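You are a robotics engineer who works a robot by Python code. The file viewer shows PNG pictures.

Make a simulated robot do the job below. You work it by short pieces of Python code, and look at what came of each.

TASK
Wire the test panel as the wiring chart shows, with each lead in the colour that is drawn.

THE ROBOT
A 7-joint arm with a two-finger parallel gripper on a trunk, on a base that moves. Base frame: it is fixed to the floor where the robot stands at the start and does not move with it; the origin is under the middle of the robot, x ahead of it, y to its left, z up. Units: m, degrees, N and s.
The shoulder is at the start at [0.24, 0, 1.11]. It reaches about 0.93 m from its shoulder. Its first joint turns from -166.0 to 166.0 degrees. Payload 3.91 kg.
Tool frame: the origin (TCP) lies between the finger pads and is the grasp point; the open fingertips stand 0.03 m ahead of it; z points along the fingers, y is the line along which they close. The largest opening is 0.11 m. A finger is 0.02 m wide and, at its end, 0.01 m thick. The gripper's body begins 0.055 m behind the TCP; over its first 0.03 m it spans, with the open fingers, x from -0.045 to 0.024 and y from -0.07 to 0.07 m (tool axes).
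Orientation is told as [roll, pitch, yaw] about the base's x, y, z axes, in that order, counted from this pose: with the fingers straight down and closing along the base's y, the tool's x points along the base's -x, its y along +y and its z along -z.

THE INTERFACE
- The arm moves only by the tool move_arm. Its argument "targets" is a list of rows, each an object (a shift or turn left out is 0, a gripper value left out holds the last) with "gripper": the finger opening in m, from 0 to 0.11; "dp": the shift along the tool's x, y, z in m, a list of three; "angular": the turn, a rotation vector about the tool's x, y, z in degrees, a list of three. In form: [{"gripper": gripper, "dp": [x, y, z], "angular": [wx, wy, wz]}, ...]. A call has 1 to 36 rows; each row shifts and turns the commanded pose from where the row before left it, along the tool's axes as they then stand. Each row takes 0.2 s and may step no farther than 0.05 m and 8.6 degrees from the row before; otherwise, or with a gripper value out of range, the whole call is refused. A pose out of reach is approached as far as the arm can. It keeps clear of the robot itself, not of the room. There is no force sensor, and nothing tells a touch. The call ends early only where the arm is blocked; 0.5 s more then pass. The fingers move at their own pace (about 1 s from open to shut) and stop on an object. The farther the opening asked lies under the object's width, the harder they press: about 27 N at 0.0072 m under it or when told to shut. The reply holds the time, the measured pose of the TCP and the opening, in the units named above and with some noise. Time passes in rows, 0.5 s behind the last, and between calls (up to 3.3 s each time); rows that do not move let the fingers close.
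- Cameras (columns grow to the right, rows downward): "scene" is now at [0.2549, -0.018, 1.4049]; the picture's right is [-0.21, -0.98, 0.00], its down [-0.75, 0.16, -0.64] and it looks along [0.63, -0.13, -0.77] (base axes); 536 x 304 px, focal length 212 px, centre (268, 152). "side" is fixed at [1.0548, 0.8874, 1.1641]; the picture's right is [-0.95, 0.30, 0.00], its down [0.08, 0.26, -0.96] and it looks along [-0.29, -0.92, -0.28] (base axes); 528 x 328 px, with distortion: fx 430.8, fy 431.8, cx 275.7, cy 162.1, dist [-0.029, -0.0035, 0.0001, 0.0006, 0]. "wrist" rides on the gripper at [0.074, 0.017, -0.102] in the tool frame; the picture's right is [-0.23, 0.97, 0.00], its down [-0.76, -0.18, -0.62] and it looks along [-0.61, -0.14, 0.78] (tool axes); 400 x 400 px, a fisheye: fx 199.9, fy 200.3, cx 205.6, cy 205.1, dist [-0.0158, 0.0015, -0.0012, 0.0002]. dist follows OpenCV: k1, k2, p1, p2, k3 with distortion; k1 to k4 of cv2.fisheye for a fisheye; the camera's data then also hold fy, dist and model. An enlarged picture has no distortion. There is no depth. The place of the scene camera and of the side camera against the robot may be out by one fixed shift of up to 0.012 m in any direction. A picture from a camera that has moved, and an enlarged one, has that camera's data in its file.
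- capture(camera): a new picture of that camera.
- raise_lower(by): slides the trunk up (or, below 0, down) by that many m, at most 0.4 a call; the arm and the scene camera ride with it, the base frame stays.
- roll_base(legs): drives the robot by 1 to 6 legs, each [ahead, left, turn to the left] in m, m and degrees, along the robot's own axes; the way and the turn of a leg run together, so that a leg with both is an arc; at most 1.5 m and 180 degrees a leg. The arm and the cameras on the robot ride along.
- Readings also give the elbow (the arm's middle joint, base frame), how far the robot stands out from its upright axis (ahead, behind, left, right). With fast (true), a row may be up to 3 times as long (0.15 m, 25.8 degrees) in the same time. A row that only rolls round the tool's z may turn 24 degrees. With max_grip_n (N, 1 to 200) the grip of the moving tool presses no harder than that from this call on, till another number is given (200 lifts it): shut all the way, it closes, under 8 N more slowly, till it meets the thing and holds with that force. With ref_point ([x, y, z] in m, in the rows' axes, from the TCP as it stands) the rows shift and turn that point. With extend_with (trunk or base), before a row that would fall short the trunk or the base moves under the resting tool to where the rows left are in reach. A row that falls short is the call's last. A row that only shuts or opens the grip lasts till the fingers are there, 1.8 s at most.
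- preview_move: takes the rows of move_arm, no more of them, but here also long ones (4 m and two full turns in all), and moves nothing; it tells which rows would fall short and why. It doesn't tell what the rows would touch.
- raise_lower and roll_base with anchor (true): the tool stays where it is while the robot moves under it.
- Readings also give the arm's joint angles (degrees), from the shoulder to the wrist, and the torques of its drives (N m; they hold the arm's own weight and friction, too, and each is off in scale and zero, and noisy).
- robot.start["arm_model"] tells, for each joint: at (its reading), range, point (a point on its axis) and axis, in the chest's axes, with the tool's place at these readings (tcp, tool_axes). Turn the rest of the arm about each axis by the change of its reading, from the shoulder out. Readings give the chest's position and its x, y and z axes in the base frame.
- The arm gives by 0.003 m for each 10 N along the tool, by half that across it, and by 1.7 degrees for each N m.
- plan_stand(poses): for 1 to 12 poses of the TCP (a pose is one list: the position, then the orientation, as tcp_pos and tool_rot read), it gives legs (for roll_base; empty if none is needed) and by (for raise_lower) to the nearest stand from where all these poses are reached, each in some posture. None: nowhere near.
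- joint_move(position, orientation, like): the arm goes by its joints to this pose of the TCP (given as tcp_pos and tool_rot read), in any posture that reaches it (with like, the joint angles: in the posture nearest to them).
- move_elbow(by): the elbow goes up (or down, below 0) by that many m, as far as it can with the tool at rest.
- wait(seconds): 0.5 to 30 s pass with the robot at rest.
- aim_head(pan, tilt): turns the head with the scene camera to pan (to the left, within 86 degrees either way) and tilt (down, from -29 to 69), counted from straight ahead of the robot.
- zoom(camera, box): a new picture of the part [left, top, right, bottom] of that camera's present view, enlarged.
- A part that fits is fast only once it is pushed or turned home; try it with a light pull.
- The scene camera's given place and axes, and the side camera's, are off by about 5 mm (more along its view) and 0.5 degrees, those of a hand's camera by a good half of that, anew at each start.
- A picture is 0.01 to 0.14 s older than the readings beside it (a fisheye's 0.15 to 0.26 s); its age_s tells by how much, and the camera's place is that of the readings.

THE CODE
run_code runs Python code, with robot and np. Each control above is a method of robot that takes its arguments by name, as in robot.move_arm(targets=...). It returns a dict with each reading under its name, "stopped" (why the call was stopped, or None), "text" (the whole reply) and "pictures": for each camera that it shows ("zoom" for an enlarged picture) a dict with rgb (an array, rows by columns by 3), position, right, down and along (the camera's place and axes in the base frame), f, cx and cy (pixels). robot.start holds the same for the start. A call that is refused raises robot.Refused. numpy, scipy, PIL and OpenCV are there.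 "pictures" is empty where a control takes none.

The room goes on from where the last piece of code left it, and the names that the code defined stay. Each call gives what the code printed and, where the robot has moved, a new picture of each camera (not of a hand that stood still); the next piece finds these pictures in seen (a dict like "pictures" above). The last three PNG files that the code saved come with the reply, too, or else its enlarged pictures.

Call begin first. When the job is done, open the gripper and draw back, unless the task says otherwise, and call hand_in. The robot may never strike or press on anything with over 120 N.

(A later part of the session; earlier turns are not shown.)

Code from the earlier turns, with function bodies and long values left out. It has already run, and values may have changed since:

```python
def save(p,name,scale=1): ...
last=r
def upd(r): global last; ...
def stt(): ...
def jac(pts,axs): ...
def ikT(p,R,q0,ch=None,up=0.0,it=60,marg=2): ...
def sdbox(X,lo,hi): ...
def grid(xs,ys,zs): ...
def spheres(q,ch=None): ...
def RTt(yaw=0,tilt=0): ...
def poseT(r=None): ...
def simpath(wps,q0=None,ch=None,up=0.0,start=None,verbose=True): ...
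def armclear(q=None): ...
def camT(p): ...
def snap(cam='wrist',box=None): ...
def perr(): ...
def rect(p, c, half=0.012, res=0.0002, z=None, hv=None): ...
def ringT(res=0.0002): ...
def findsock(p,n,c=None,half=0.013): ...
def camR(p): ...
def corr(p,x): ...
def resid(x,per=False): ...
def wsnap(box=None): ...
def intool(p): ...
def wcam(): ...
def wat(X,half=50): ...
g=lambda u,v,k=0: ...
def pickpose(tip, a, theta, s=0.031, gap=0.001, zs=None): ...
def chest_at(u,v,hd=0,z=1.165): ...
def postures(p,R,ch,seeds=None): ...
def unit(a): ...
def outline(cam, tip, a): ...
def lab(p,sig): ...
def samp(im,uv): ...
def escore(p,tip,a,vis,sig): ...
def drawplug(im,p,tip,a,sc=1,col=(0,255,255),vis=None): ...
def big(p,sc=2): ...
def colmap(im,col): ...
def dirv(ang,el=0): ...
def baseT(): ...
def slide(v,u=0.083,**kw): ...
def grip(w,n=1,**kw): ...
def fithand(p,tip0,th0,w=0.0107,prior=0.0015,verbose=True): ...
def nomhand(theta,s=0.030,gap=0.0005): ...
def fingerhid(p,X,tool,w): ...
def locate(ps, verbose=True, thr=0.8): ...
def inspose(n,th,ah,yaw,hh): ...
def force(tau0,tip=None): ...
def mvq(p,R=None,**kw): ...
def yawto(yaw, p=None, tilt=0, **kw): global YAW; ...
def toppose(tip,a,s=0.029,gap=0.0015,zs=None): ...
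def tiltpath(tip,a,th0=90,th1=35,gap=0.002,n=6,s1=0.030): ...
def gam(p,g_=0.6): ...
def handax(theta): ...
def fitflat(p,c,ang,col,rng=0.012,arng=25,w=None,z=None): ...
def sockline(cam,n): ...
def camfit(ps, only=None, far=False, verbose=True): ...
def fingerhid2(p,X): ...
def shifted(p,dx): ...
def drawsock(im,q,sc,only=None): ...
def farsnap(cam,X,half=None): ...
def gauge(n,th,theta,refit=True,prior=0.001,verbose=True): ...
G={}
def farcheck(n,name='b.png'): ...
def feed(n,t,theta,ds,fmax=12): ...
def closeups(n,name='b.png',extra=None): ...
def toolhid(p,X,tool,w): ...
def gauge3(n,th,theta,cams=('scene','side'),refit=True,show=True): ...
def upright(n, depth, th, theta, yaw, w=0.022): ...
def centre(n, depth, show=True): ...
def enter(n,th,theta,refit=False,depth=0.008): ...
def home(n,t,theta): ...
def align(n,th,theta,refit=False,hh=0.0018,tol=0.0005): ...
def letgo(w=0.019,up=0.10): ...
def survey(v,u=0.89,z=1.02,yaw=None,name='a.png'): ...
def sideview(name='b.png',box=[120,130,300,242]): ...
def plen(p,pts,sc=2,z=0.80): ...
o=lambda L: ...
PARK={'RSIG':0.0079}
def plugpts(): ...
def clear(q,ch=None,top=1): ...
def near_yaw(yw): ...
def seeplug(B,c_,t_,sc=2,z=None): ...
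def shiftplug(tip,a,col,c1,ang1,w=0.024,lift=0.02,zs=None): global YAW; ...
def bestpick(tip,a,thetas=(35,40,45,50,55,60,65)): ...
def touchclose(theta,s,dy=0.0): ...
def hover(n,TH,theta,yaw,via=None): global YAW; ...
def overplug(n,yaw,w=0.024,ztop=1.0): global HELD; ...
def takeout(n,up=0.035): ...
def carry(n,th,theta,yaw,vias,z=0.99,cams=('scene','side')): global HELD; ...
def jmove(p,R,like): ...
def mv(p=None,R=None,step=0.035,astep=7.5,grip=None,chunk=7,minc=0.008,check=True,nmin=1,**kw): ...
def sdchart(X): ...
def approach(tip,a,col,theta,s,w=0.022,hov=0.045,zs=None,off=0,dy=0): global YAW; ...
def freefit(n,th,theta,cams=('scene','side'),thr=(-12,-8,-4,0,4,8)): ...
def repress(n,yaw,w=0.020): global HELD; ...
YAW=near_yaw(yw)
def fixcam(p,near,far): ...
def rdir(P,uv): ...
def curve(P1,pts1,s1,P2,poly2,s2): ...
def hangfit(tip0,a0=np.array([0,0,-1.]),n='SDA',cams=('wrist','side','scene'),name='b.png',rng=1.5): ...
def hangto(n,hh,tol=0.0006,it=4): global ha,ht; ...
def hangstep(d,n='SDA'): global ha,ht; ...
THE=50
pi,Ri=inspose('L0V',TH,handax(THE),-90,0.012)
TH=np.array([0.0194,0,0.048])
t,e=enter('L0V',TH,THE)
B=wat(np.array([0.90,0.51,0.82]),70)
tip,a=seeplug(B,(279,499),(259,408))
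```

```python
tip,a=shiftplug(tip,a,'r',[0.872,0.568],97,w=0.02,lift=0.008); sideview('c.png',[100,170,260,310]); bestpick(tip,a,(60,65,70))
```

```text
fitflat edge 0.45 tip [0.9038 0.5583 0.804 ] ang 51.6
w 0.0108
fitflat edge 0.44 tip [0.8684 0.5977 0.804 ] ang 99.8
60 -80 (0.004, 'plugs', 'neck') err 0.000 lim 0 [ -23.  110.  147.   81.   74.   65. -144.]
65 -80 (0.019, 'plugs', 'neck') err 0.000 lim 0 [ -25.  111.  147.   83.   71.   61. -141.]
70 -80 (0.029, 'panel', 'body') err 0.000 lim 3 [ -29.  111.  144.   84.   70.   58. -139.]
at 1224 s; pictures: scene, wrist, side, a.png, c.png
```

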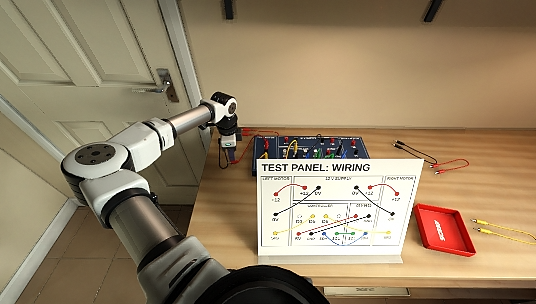

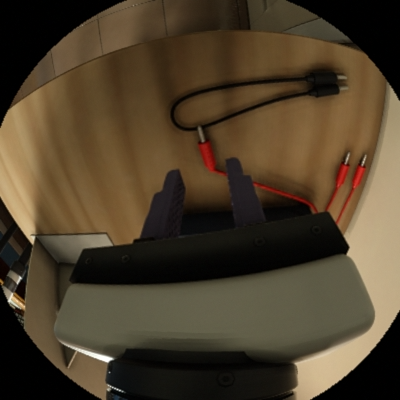

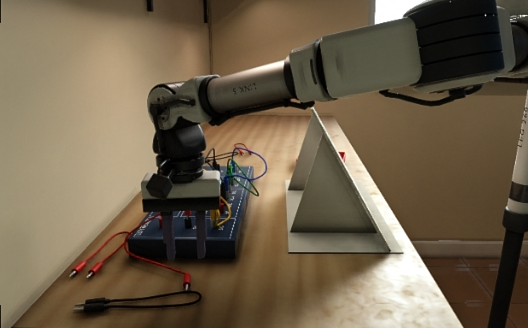

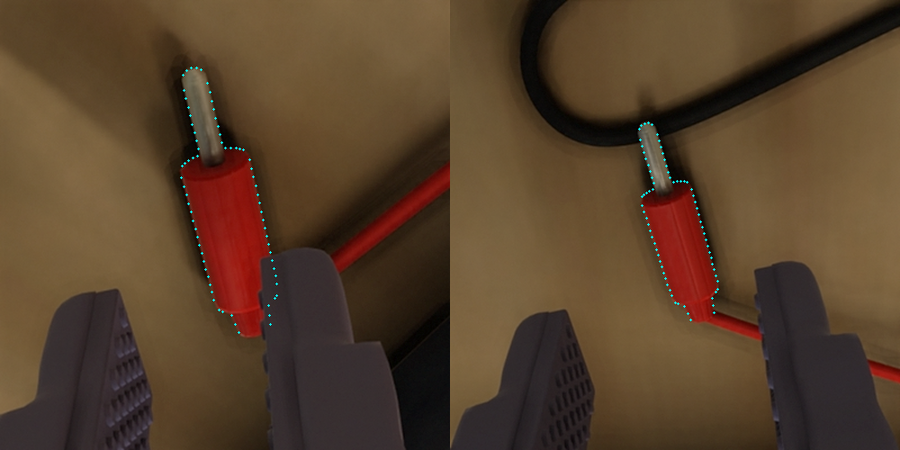

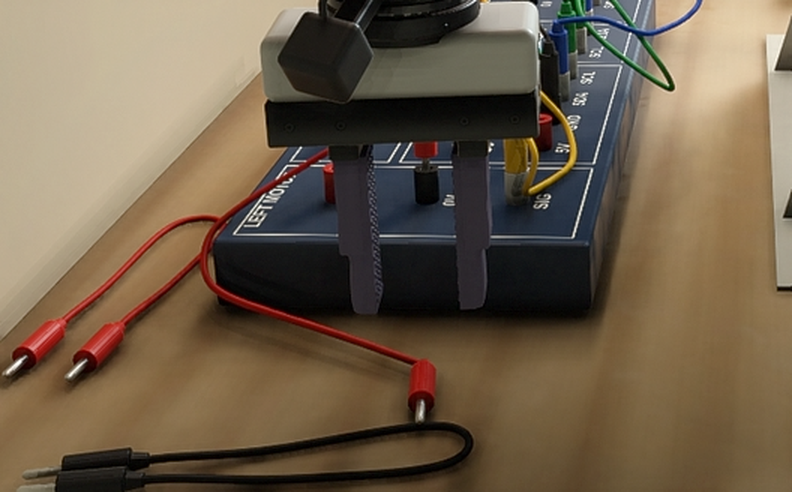

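```python
P2=(tip.copy(),a.copy())
mv([0.872,0.56,0.99],grip=0.024); yawto(-165,[0.80,0.37,1.0]); upd(robot.wait(seconds=0.5)); print(clear(last['joint angles'],top=2))
B=wat(np.array([0.85,0.375,0.88]),50); save(gam(big(B,2),0.75),'b.png')
S1=snap('side',[175,175,245,235]); save(gam(big(S1,1.5),0.8),'a.png')
```

```text
[(0.06, 'chart', 'body'), (0.122, 'shelf', 'wrist')]
at 1228 s; pictures: scene, wrist, side, b.png, a.png
```

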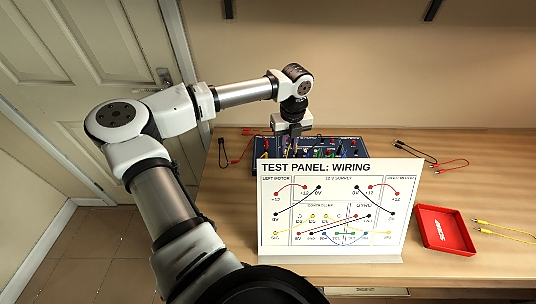

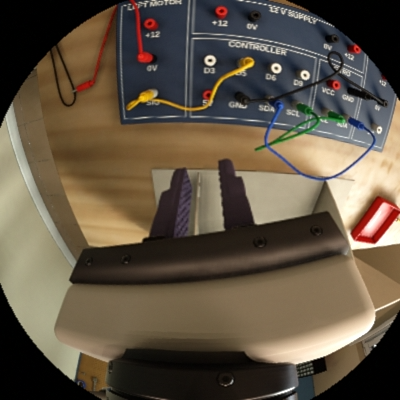

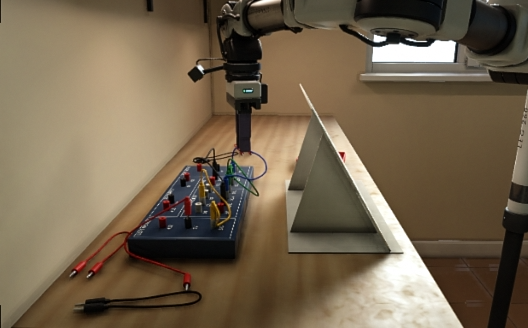

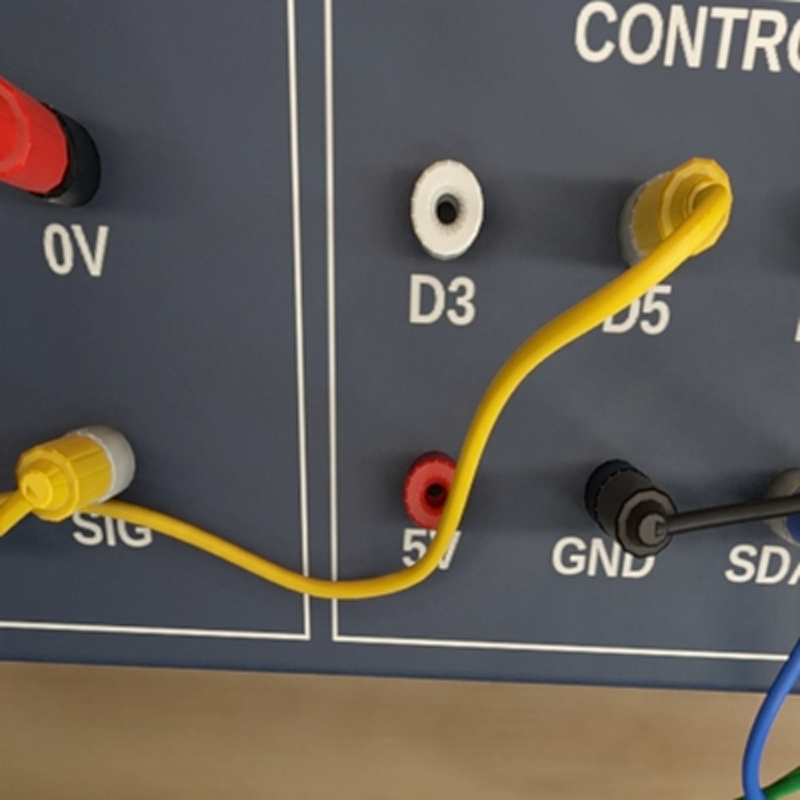

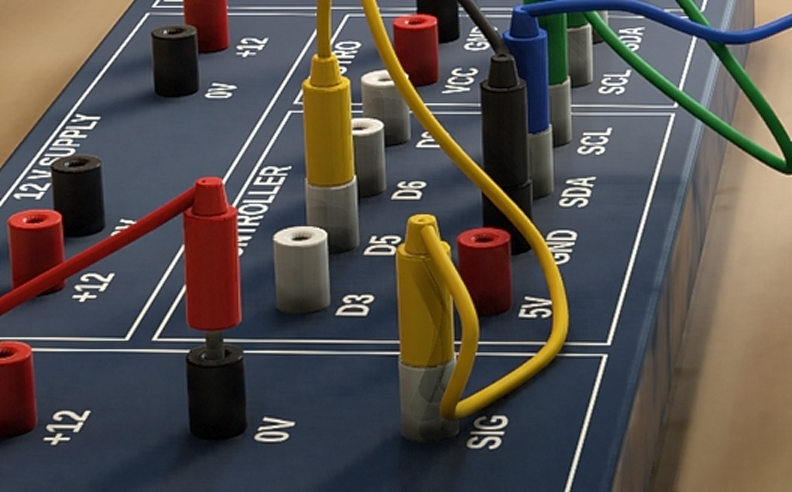

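```python
Bc=fixcam(B,['D3','5V'],True); Sc=fixcam(S1,['D3','5V','VCC','D9','D6','S0L'],True)
C1=curve(Bc,[(680,245),(600,305),(530,355),(490,410),(465,470),(445,540),(415,578),(340,590),(250,560),(150,520)],2,Sc,[(368,0),(385,50),(410,105),(450,150),(490,190),(530,232),(555,280),(562,325),(545,360),(500,395),(460,412)],1.5)
```

```text
camfix [ 0.6 -0.1 -6.5] 0.56
camfix [ 1.5 -0.8 10.3] 0.44
(680, 245) [0.8844 0.3347 0.9049] px 28.8
(600, 305) [0.8773 0.3457 0.9085] px 8.4
(530, 355) [0.8711 0.3549 0.9028] px 0.2
(490, 410) [0.863  0.3596 0.8855] px 0.2
(465, 470) [0.8531 0.363  0.8752] px 0.2
(445, 540) [0.8335 0.3651 0.8203] px 0.3
(415, 578) [0.8305 0.3719 0.8508] px 0.4
(340, 590) [0.8255 0.3891 0.8393] px 0.0
(250, 560) [0.8379 0.4033 0.8802] px 0.1
(150, 520) [0.8464 0.4175 0.8975] px 0.4
at 1228 s; pictures: none, as the robot has not moved
```

```python
yawto(-100,[0.845,0.398,0.99],grip=0.0); mv([0.845,0.398,0.93],step=0.02); mv([0.845,0.398,0.891],step=0.012,minc=0.0); upd(robot.wait(seconds=0.5)); stt()
tau0=np.array(last['joint torques'])
mvq(np.array([0.843,0.376,0.891]),step=0.006); mvq(np.array([0.838,0.357,0.891]),step=0.005); upd(robot.wait(seconds=1.5)); stt(); print(force(tau0))
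A=gam(snap('side',[175,175,245,235]),0.8)
mvq(np.array([0.845,0.39,0.893]),step=0.006); mv([0.845,0.39,0.96],step=0.02,minc=0.0)
yawto(-165,[0.80,0.37,1.0],grip=0.024); upd(robot.wait(seconds=0.5))
B=wat(np.array([0.85,0.375,0.88]),50); save(gam(big(B,2),0.75),'b.png')
S1=snap('side',[175,175,245,235]); save(np.hstack([A,gam(S1,0.8)]),'a.png',1.2)
```

```text
t 1235.2 T tcp [0.8434 0.3999 0.8915] z [-0.003 -0.005 -1.   ] x [ 0.177  0.984 -0.005] w 0.0001 q [-34.2, 113.4, 124.5, 97.3, 66.4, 55.3, -128.3] elb [0.618 0.606 1.288] wr [0.843 0.4   1.097]
t 1239.1 T tcp [0.8372 0.3593 0.8925] z [-0.003 -0.005 -1.   ] x [ 0.177  0.984 -0.005] w 0.0001 q [-32.9, 108.5, 118.4, 97.5, 72.8, 60.5, -135.4] elb [0.629 0.606 1.264] wr [0.838 0.36  1.096]
[ 0.4971  0.8169 -0.6712]
at 1246 s; pictures: scene, wrist, side, b.png, a.png
```

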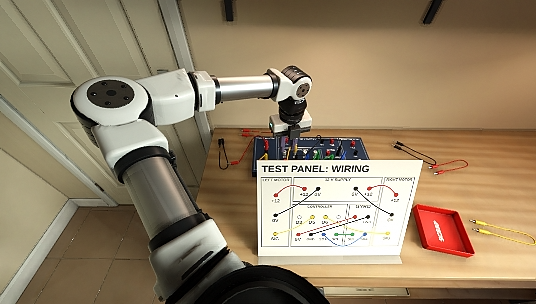

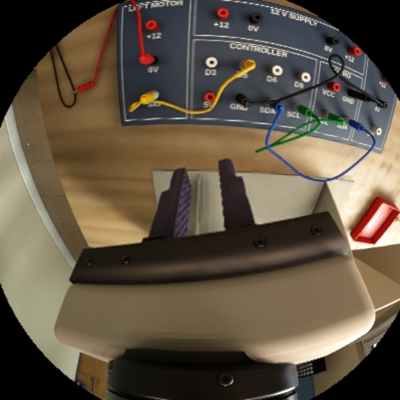

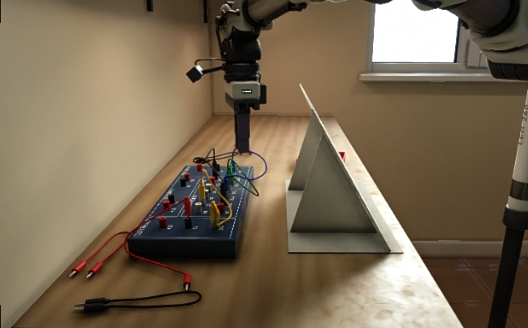

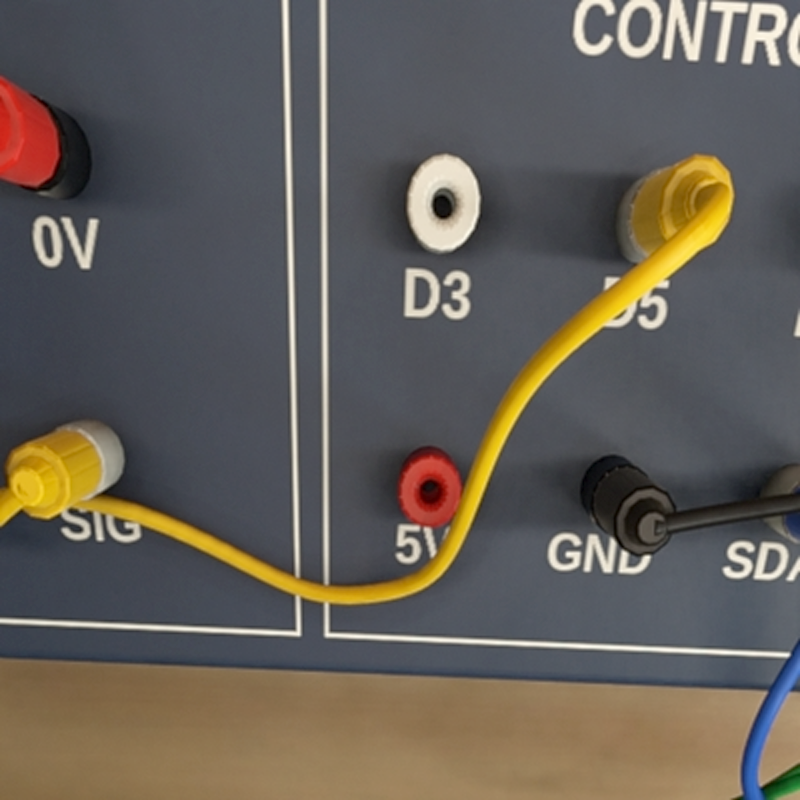

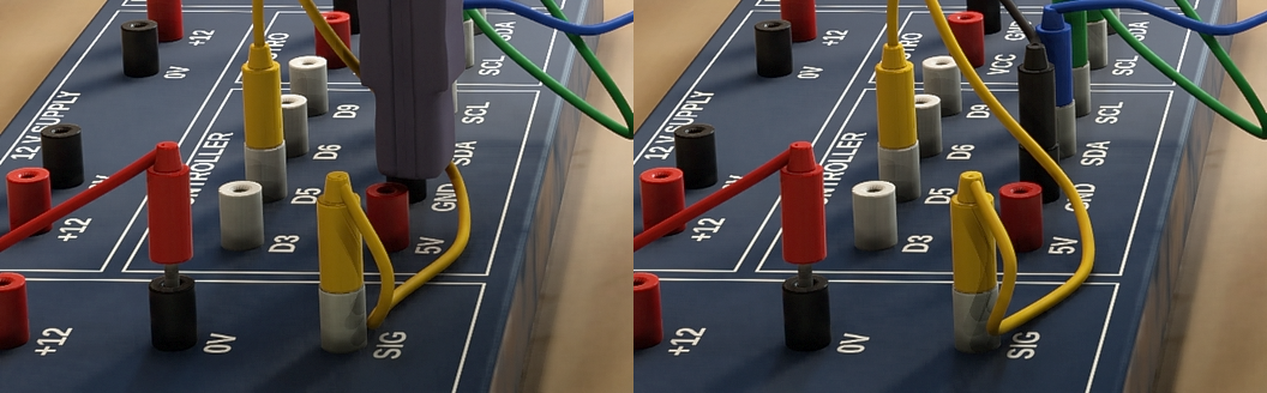

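```python
mv([0.87,0.42,1.0]); overplug('L0V',-345); stt(); print(clear(last['joint angles'],top=2))
save(gam(snap('side',[130,170,230,250]),0.8),'c.png',1.3)
```

```text
tip-socket mm [-0.9  2.6 20.3] axis [ 0.    -0.006 -1.   ] camfix [-0.7  1.  -2.3] 0.42
tip-socket mm [-0.3  0.3 -8.2] axis [-0.001 -0.007 -1.   ] camfix [ 0.5  0.7 -1.4] 0.43
t 1257.6 T tcp [0.8958 0.4409 0.903 ] z [-0.002 -0.004 -1.   ] x [-0.965 -0.261  0.003] w 0.0239 q [-42.4, 89.9, 98.4, 85.2, 89.1, 81.5, 122.2] elb [0.61  0.659 1.16 ] wr [0.896 0.442 1.107]
[(0.035, 'plugs', 'body'), (0.066, 'plugs', 'neck')]
at 1258 s; pictures: scene, wrist, side, a.png, c.png
```

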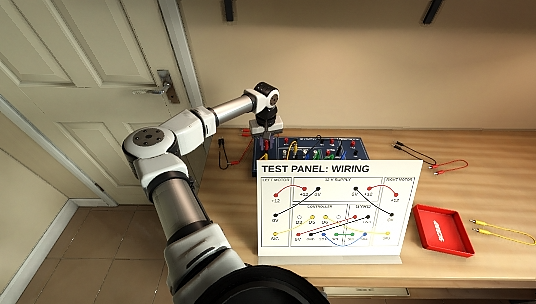

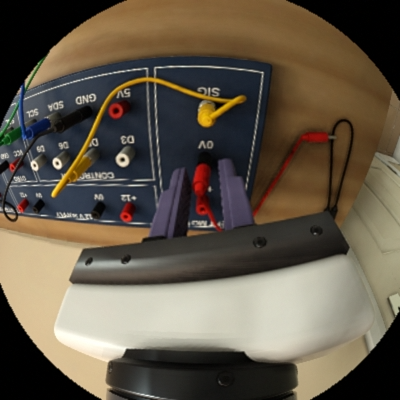

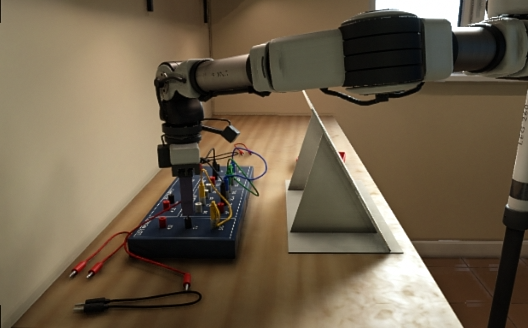

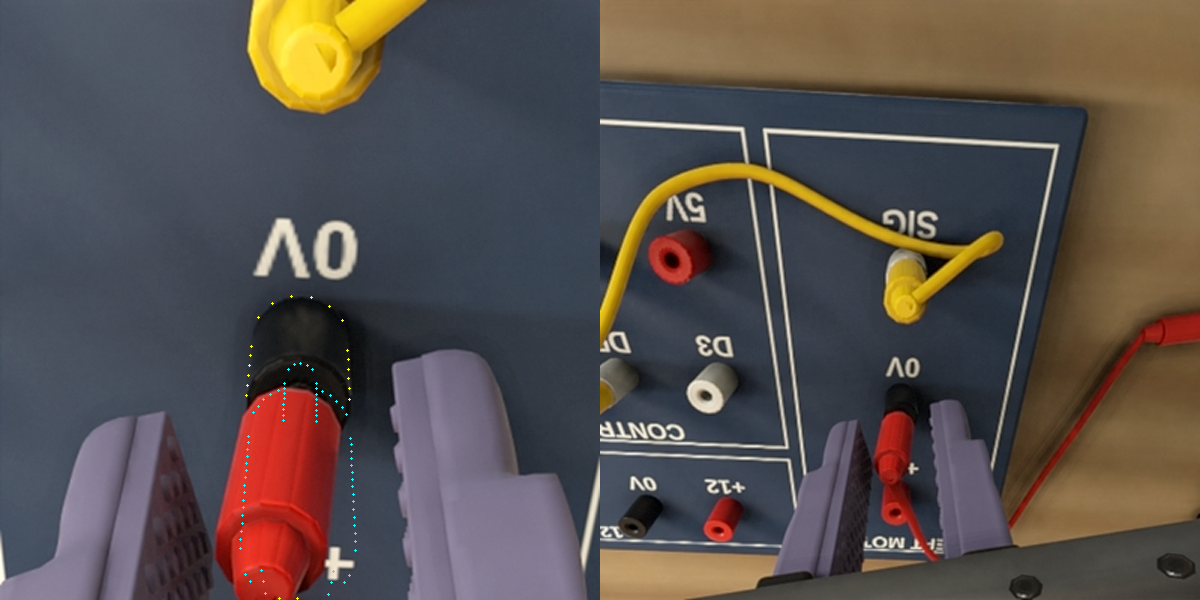

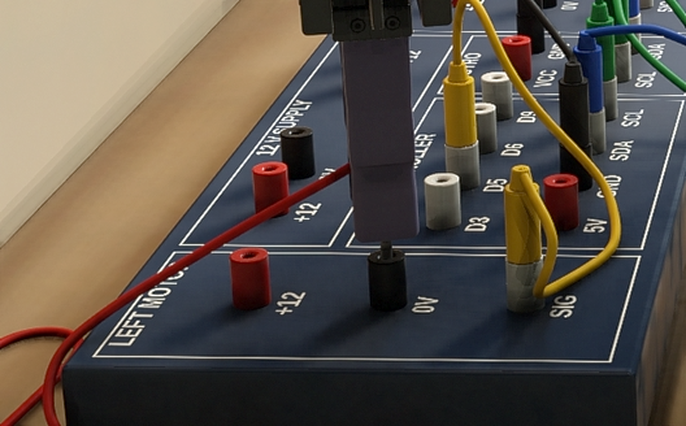

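```python
th,THE=takeout('L0V')
carry('5V',th,THE,-255,[(-320,[0.885,0.425,0.97]),(-275,[0.86,0.39,0.965])],z=0.955,cams=('side',))
save(gam(snap('side',[110,170,270,310]),0.8),'a.png',1.5)
```

```text
0.0106 0.0106
tip-socket mm [-0.3  0.3 -8.1] axis [-0.001 -0.007 -1.   ] camfix [ 0.5  0.6 -1.4] 0.45
pull  [-0. -0. -3.] [ 0. -0. -0.] [ 0. -0. -0.] [ 0. -0. -0.] [ 0. -0. -0.]
fithand 0.310 [ 0.94  0.08 -0.21 -0.02 -0.08] tip [-0.0003 -0.0001  0.0547] theta -0.4
from socket [-0.0002  0.      0.0537] -> tip [-0.0003  0.      0.0545] theta -0.4
t 1269.4 T tcp [0.8453 0.3719 0.9219] z [-0.001 -0.011 -1.   ] x [ 0.257 -0.966  0.01 ] w 0.0106 q [-37.4, 105.6, 110.3, 96.9, 75.5, 68.1, 21.1] elb [0.618 0.628 1.249] wr [0.846 0.373 1.127]
[(0.052, 'plugs', 'body'), (0.077, 'chart', 'fore')]
tip-socket mm [ 0.1  2.2 11.8] axis [-0.001 -0.005 -1.   ] camfix [-1.8 -0.1 -0.9] 0.43
  3-view [ 0.2  2.3 11.6] axis [-0.002  0.001 -1.   ] bias [ 0.1  0.1 -0.2 -0.2] [('side', 59)]
3-view tip in hand [-0.0003 -0.0002  0.0547] theta -0.8
at 1272 s; pictures: scene, wrist, side, c.png, b.png, a.png
```

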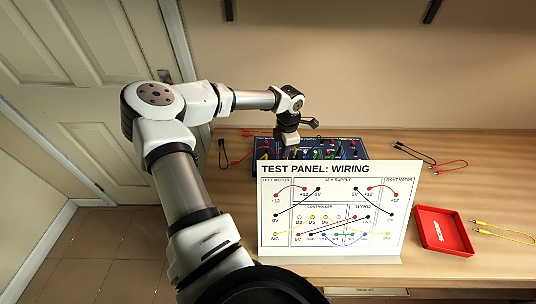

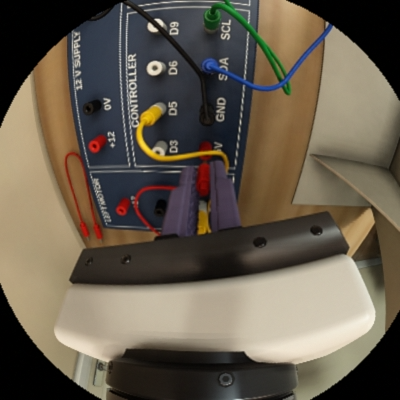

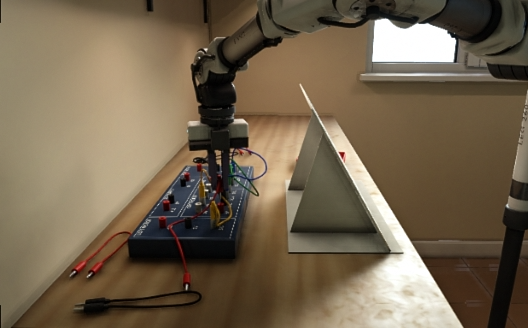

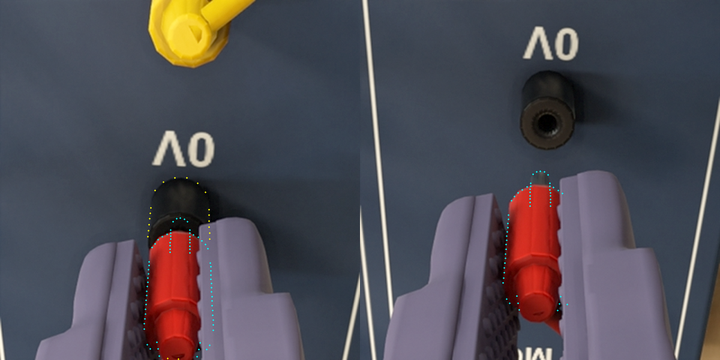

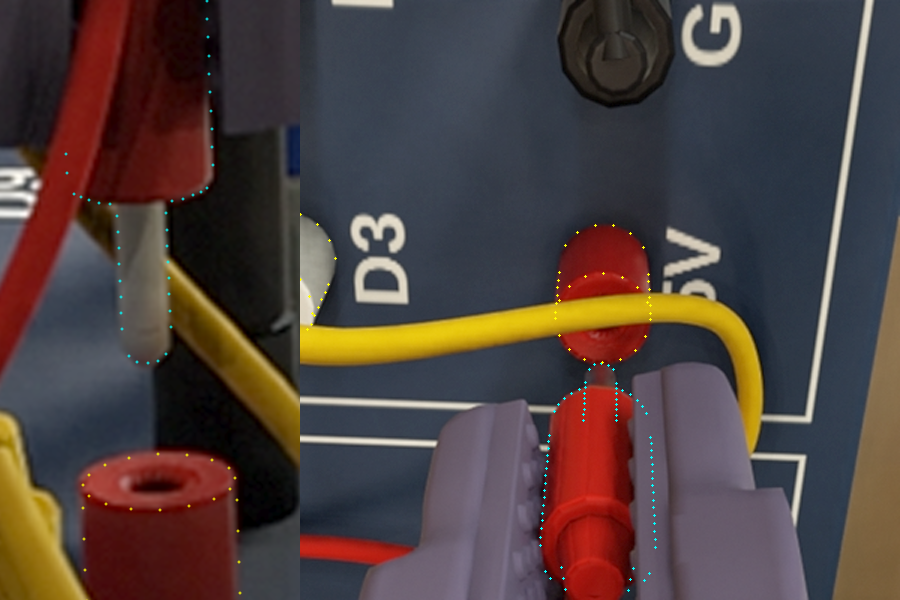

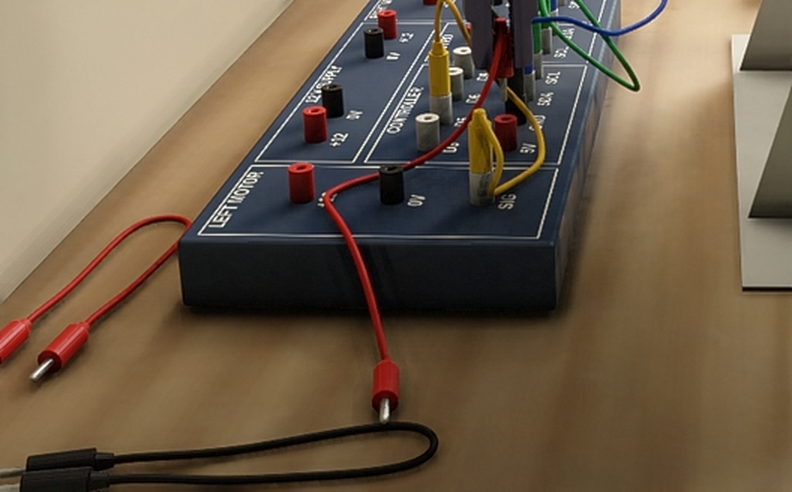

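```python
t,e=enter('5V',th,THE,depth=0.009)
save(gam(snap('side',[195,180,245,225]),0.8),'c.png',1.3)
```

```text
tip-socket mm [ 0.1  2.3 11.7] axis [-0.001 -0.004 -1.   ] camfix [-1.7  0.1 -0.9] 0.43
tip-socket mm [-1.  -1.5  2. ] axis [-0.001 -0.004 -1.   ] camfix [-1.  -1.1 -0.2] 0.44
tip-socket mm [0.2 1.  2. ] axis [-0.002 -0.004 -1.   ] camfix [ 0.3 -1.1 -0.9] 0.43
tip-socket mm [-0.5 -0.1  1.5] axis [-0.003 -0.003 -1.   ] camfix [ 0.9 -1.  -0.6] 0.43
enter  1:[-1.  0.  1.] 3:[0. 0. 2.] 5:[0. 0. 3.]
tip-socket mm [-0.3 -0.2 -4.1] axis [-0.    -0.002 -1.   ] camfix [-0.1 -0.6 -0.3] 0.43
tip-socket mm [-0.3 -0.2 -8.3] axis [-0.001 -0.006 -1.   ] camfix [-1.3 -0.8 -0.8] 0.45
at 1284 s; pictures: scene, wrist, side, a.png, c.png
```

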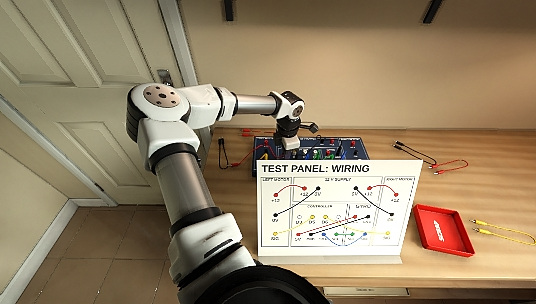

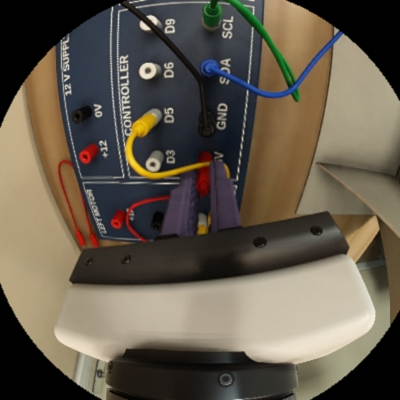

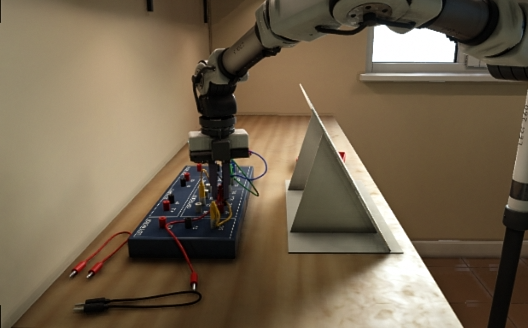

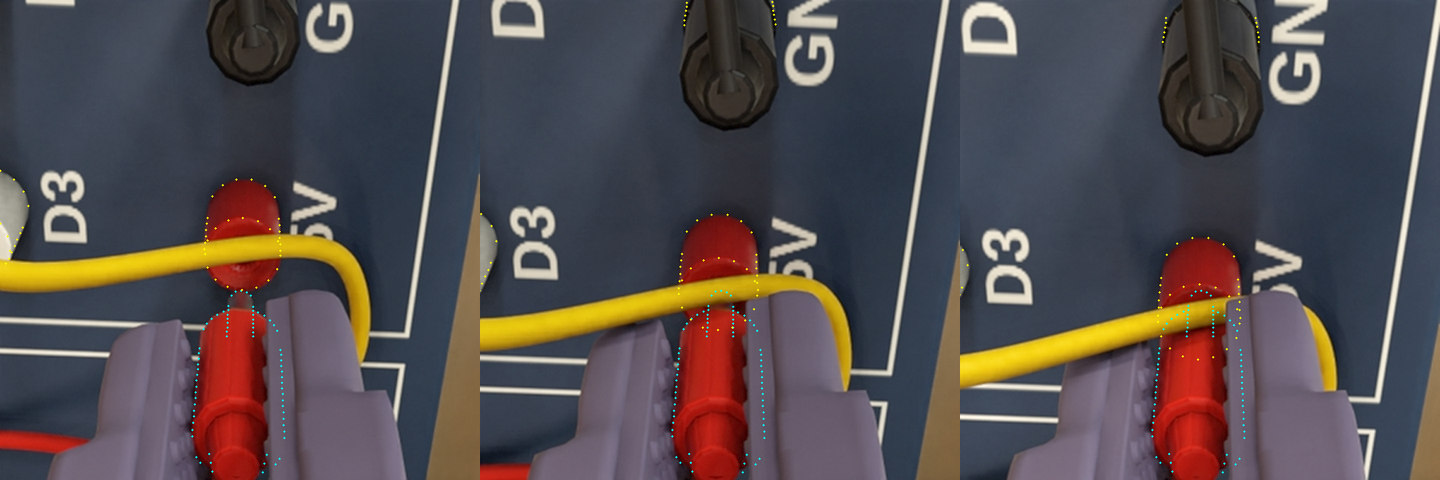

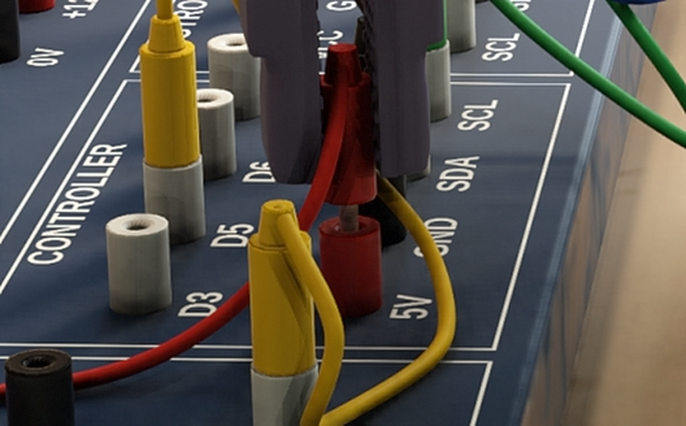

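```python
e=home('5V',t,THE); letgo(0.023,0.11); upd(robot.wait(seconds=0.5))
save(gam(snap('side',[165,170,255,245]),0.8),'c.png',1.4)
yawto(-90,[0.87,0.52,1.0]); mv([0.87,0.54,0.93]); upd(robot.wait(seconds=0.5))
B=wat(np.array([0.87,0.565,0.804]),50); tip,a=fitflat(B,np.array([0.87,0.565,0.804]),100,'r',w=last['width'],rng=0.02,arng=40); save(gam(drawplug(big(B,1.5),B,tip,a,1.5),0.8),'b.png'); bestpick(tip,a,(60,65,70))
```

```text
home  11:4 13:7 15:9 17:12 19:8 21:11 23:15
tip-socket mm [ -0.1  -0.1 -15.5] axis [ 0.002 -0.005 -1.   ] camfix [-0.2 -0.1 -0.7] 0.45
tip-socket mm [ -0.4  -0.3 -15.2] axis [-0.005 -0.005 -1.   ] camfix [-0.2 -0.4  0.2] 0.45
light pull -1.7 N, moved 0.3 mm
tip-socket mm [ -0.2  -0.1 -15.4] axis [-0.002 -0.004 -1.   ] camfix [-1.  -1.2 -1.5] 0.45
0.0227
fitflat edge 0.41 tip [0.8416 0.5934 0.804 ] ang 97.2
60 -83 (0.006, 'plugs', 'neck') err 0.000 lim 0 [ -25.  112.  147.   90.   78.   63. -148.]
65 -83 (0.02, 'plugs', 'neck') err 0.000 lim 0 [ -27.  113.  147.   91.   75.   58. -145.]
70 -83 (0.029, 'panel', 'body') err 0.000 lim 0 [ -29.  114.  147.   91.   71.   54. -141.]
at 1304 s; pictures: scene, wrist, side, a.png, c.png, b.png
```

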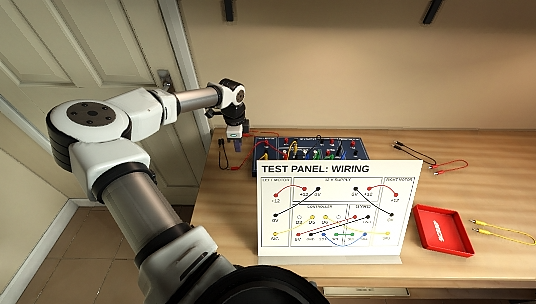

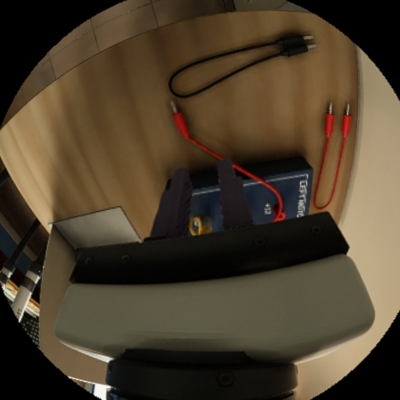

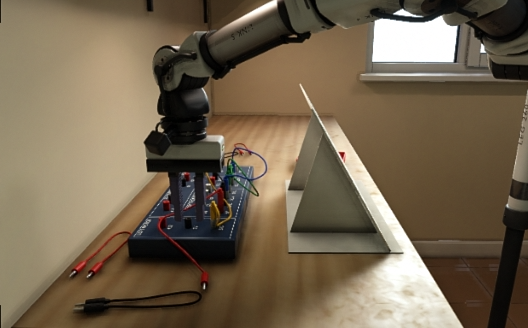

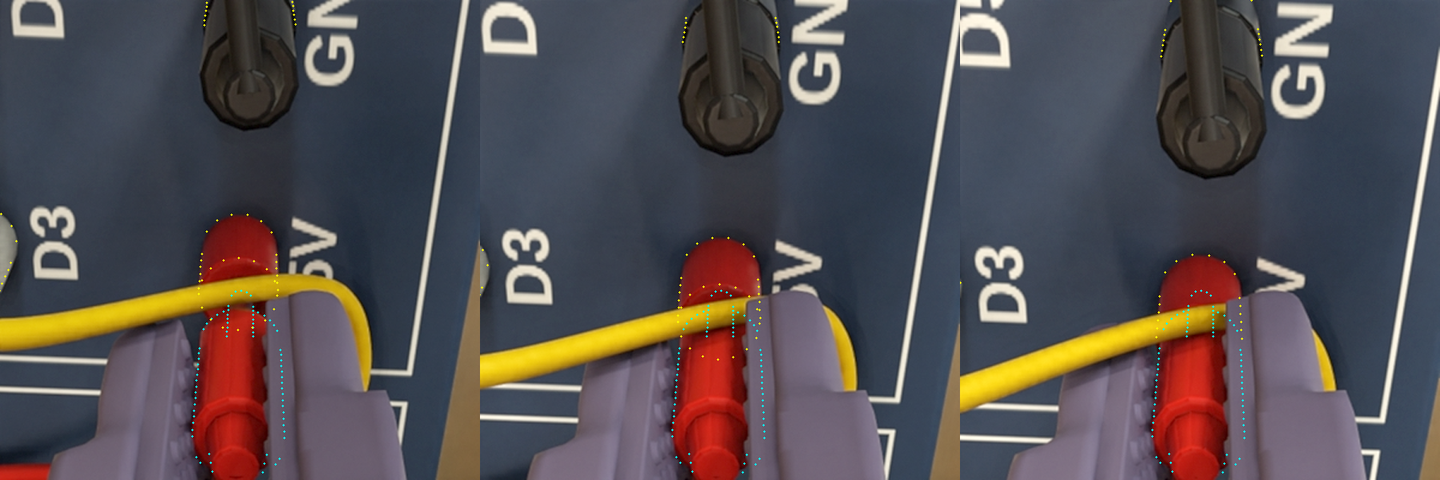

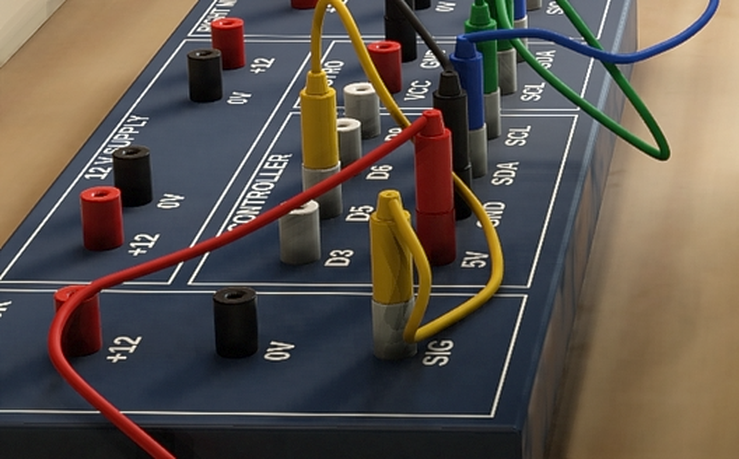

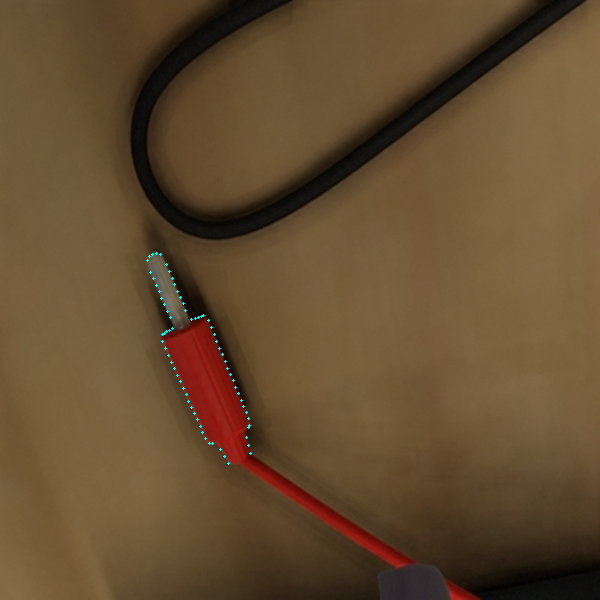

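```python
THE=62; S_=0.0345
tip,a,ok=approach(tip,a,'r',THE,S_,0.022); assert ok
TH=touchclose(THE,S_,G['dy'])
mv([0.855,0.55,0.95],RTt(YAW,-10),step=0.025)
hover('L0V',TH,THE,-90,via=[0.885,0.52,0.97])
e,t,a,im=gauge3('L0V',TH,THE,refit=False)
print('3-view tip in hand',G['Rt'].T@(G['tipw']-G['Pt']),'theta %.1f'%np.degrees(np.arcsin((G['Rt'].T@G['axw'])[0])))
save(gam(snap('scene',[220,100,340,180]),0.8),'a.png',1.5)
```

```text
fitflat edge 0.45 tip [0.8417 0.5946 0.804 ] ang 97.4
fitflat edge 0.49 tip [0.842  0.5943 0.804 ] ang 97.4
force [-0.4  0.2  2.8] (array([2.4, 3.4, 0.3]), array([-0.3 , -0.04,  0.11]))
fitflat edge 0.46 tip [0.842  0.5949 0.804 ] ang 97.5
grasp point off mm [-2.9 -2.7  0.5] deg 0.1
touch  -0.3 1.4 2.9 w 0.0104 0.0104
fithand 0.405 [-1.8  -0.17 -0.24 -0.   -0.  ] tip [ 0.0213 -0.      0.0409] theta 61.5
fithand 0.362 [-1.56 -0.1   0.26  0.    0.07] tip [0.0217 0.0001 0.0405] theta 62.5
w 0.0107
TH [0.0215 0.     0.0405] slide mm -1.7
t 1323.0 T tcp [0.8946 0.4673 0.9036] z [-0.002 -0.882 -0.471] x [-0.002  0.471 -0.882] w 0.0107 q [-56.1, 74.7, 94.2, 69.6, 39.7, 72.4, -89.1] elb [0.544 0.71  1.068] wr [0.897 0.65  1.   ]
[(0.065, 'table', 'cam'), (0.066, 'plugs', 'body')]
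tip-socket mm [-0.7  4.5  8.7] axis [-0.001  0.    -1.   ] camfix [ 0.4  1.3 -1. ] 0.41
  3-view [-0.7  3.3  8.7] axis [-0.001  0.    -1.   ] bias [-0.  -1.2 -0.   0. ] [('scene', 34)]
3-view tip in hand [ 0.021  -0.      0.0417] theta 62.0
at 1323 s; pictures: scene, wrist, side, c.png, b.png, a.png
```

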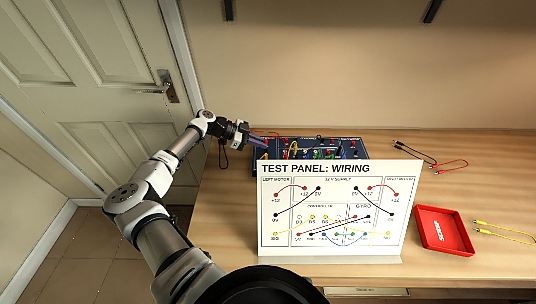

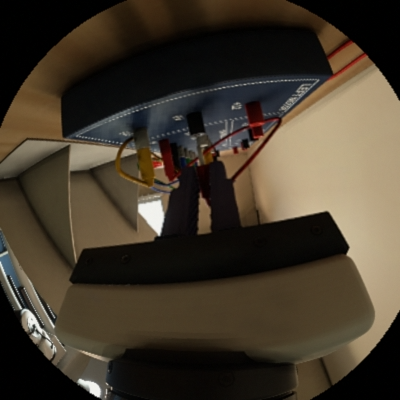

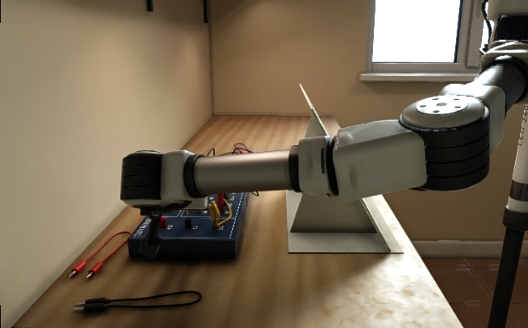

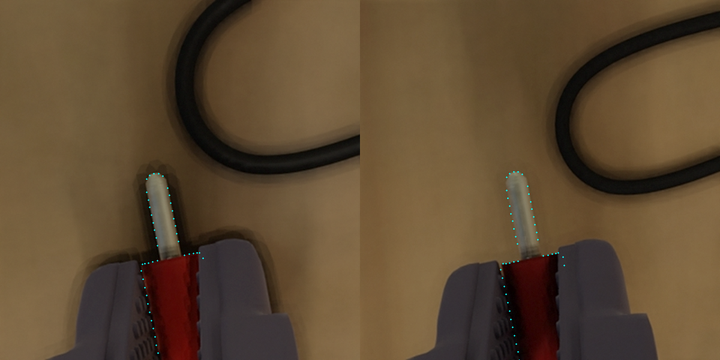

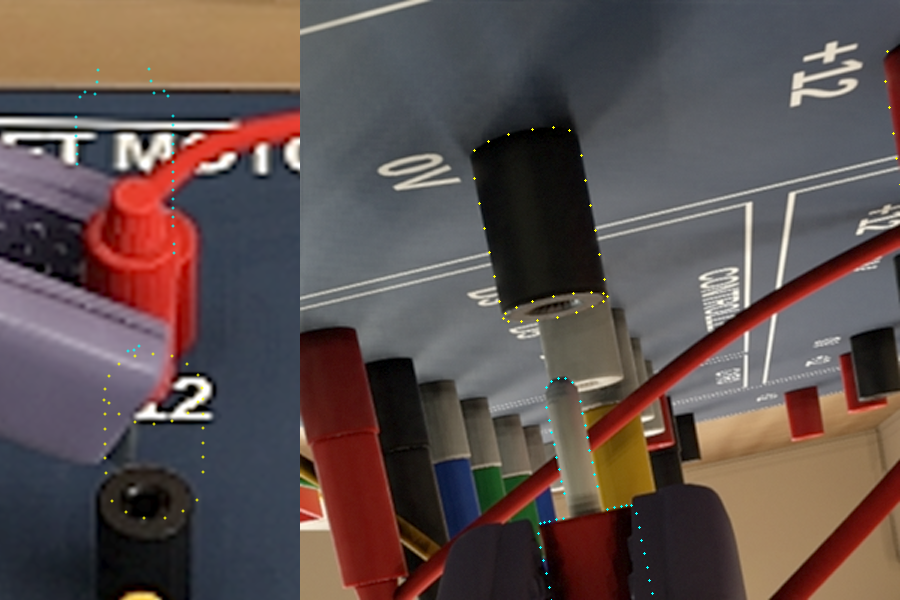

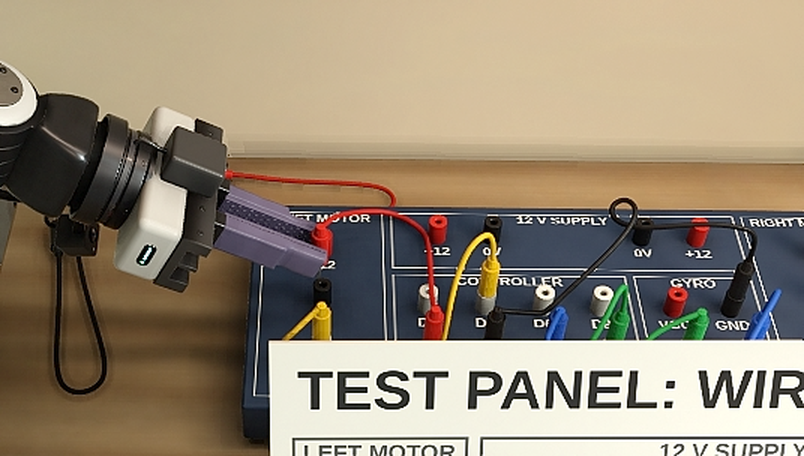

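```python
TH=np.array([0.0211,0,0.0414]); t,e=enter('L0V',TH,THE); PARK['L0V']=-e[2]; print(PARK)
letgo(0.023,0.11)
yawto(-170,[0.84,0.38,1.03]); upd(robot.wait(seconds=0.5))
B=wat(np.array([0.91,0.39,0.88]),75); save(gam(big(B,2),0.75),'b.png'); sideview('c.png',[130,150,270,250])
```

```text
tip-socket mm [-0.7  3.7  8.8] axis [-0.001  0.    -1.   ] camfix [ 0.3  1.4 -0.9] 0.41
tip-socket mm [0.2 0.  1.9] axis [-0.003  0.    -1.   ] camfix [ 0.1  1.7 -2.6] 0.40
enter  1:[-0.  0.  1.] 3:[-1.  1.  1.] 5:[3. 0. 1.]
tip-socket mm [ 0.1  0.8 -3.9] axis [ 0.     0.001 -1.   ] camfix [ 0.9  2.4 -2.3] 0.38
tip-socket mm [ 0.1  0.4 -7.5] axis [ 0.    -0.003 -1.   ] camfix [ 1.   3.1 -2.4] 0.37
{'L0V': np.float64(0.0075383279073116816)}
0.0228
at 1336 s; pictures: scene, wrist, side, a.png, b.png, c.png
```

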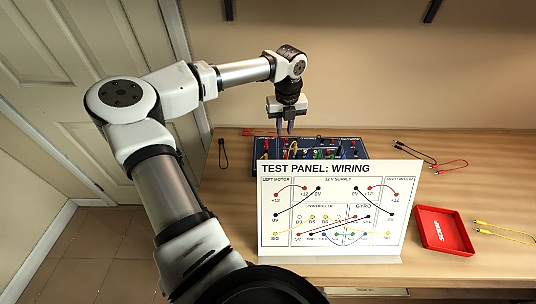

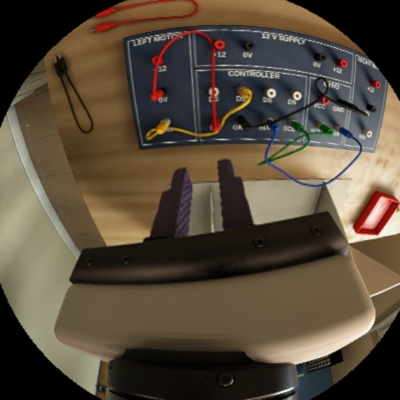

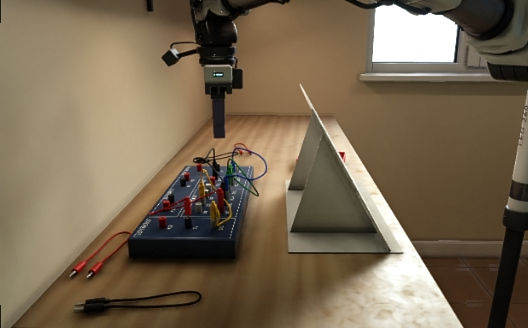

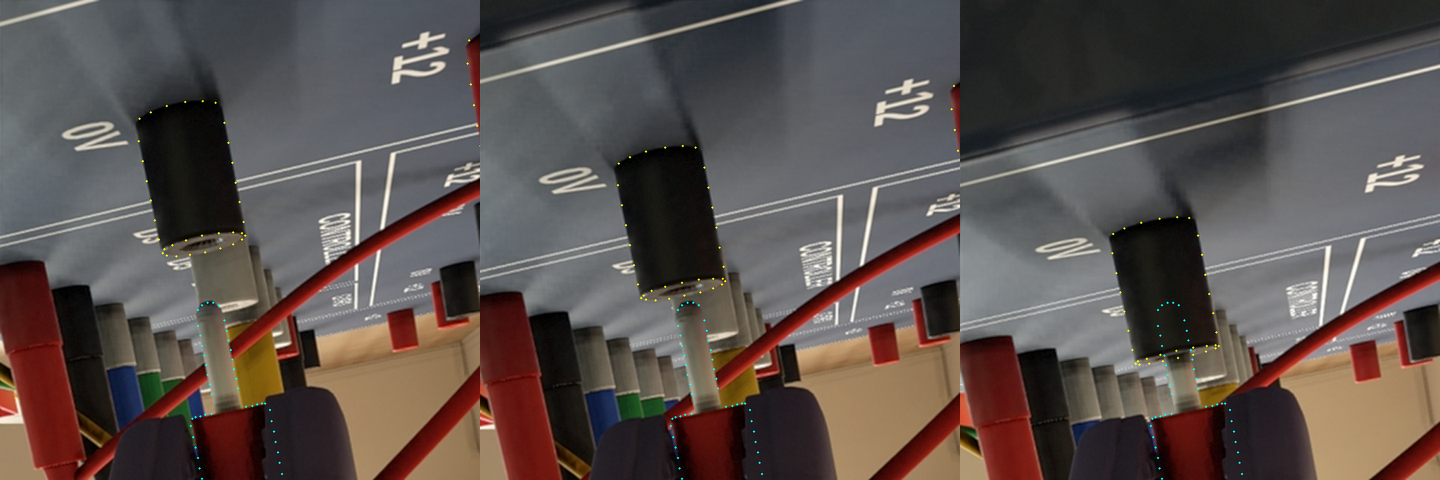

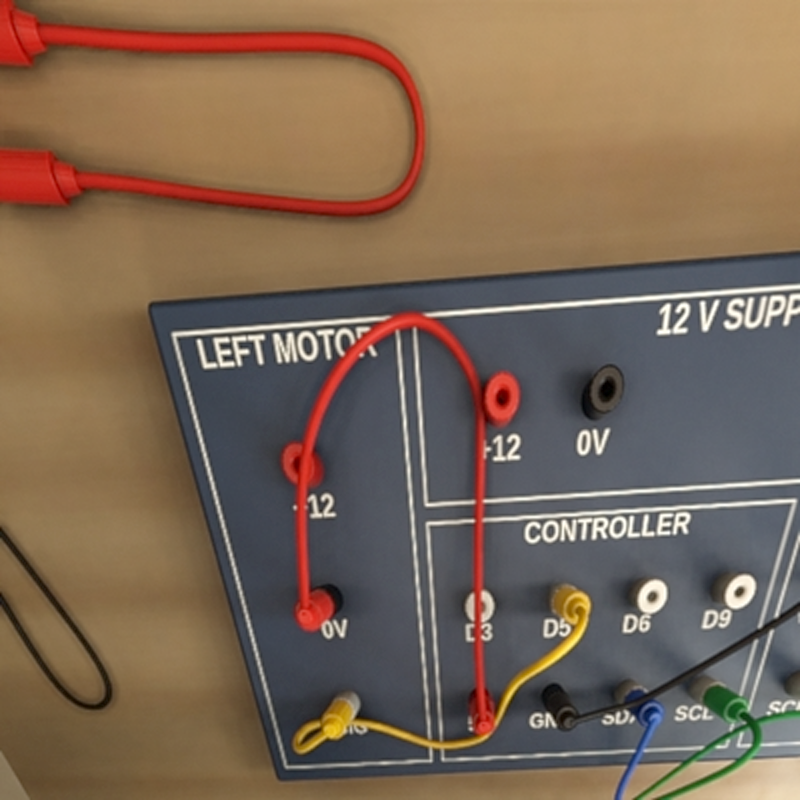

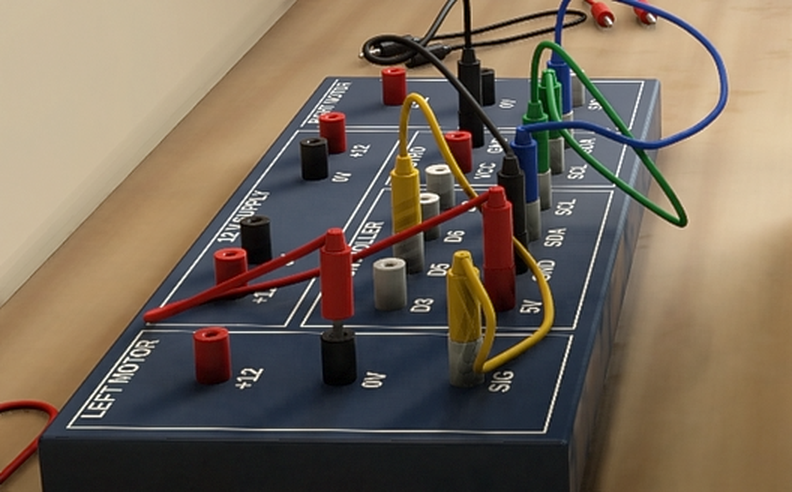

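```python
yawto(-180,[0.815,0.205,1.01]); upd(robot.wait(seconds=0.5)); print(clear(last['joint angles'],top=2))
B=wat(np.array([0.88,0.21,0.89]),45); save(gam(big(B,2),0.75),'b.png')
S1=snap('side',[185,140,255,200]); save(gam(big(S1,1.5),0.8),'a.png')
```

```text
[(0.082, 'chart', 'body'), (0.111, 'shelf', 'wrist')]
at 1338 s; pictures: scene, wrist, side, b.png, a.png
```

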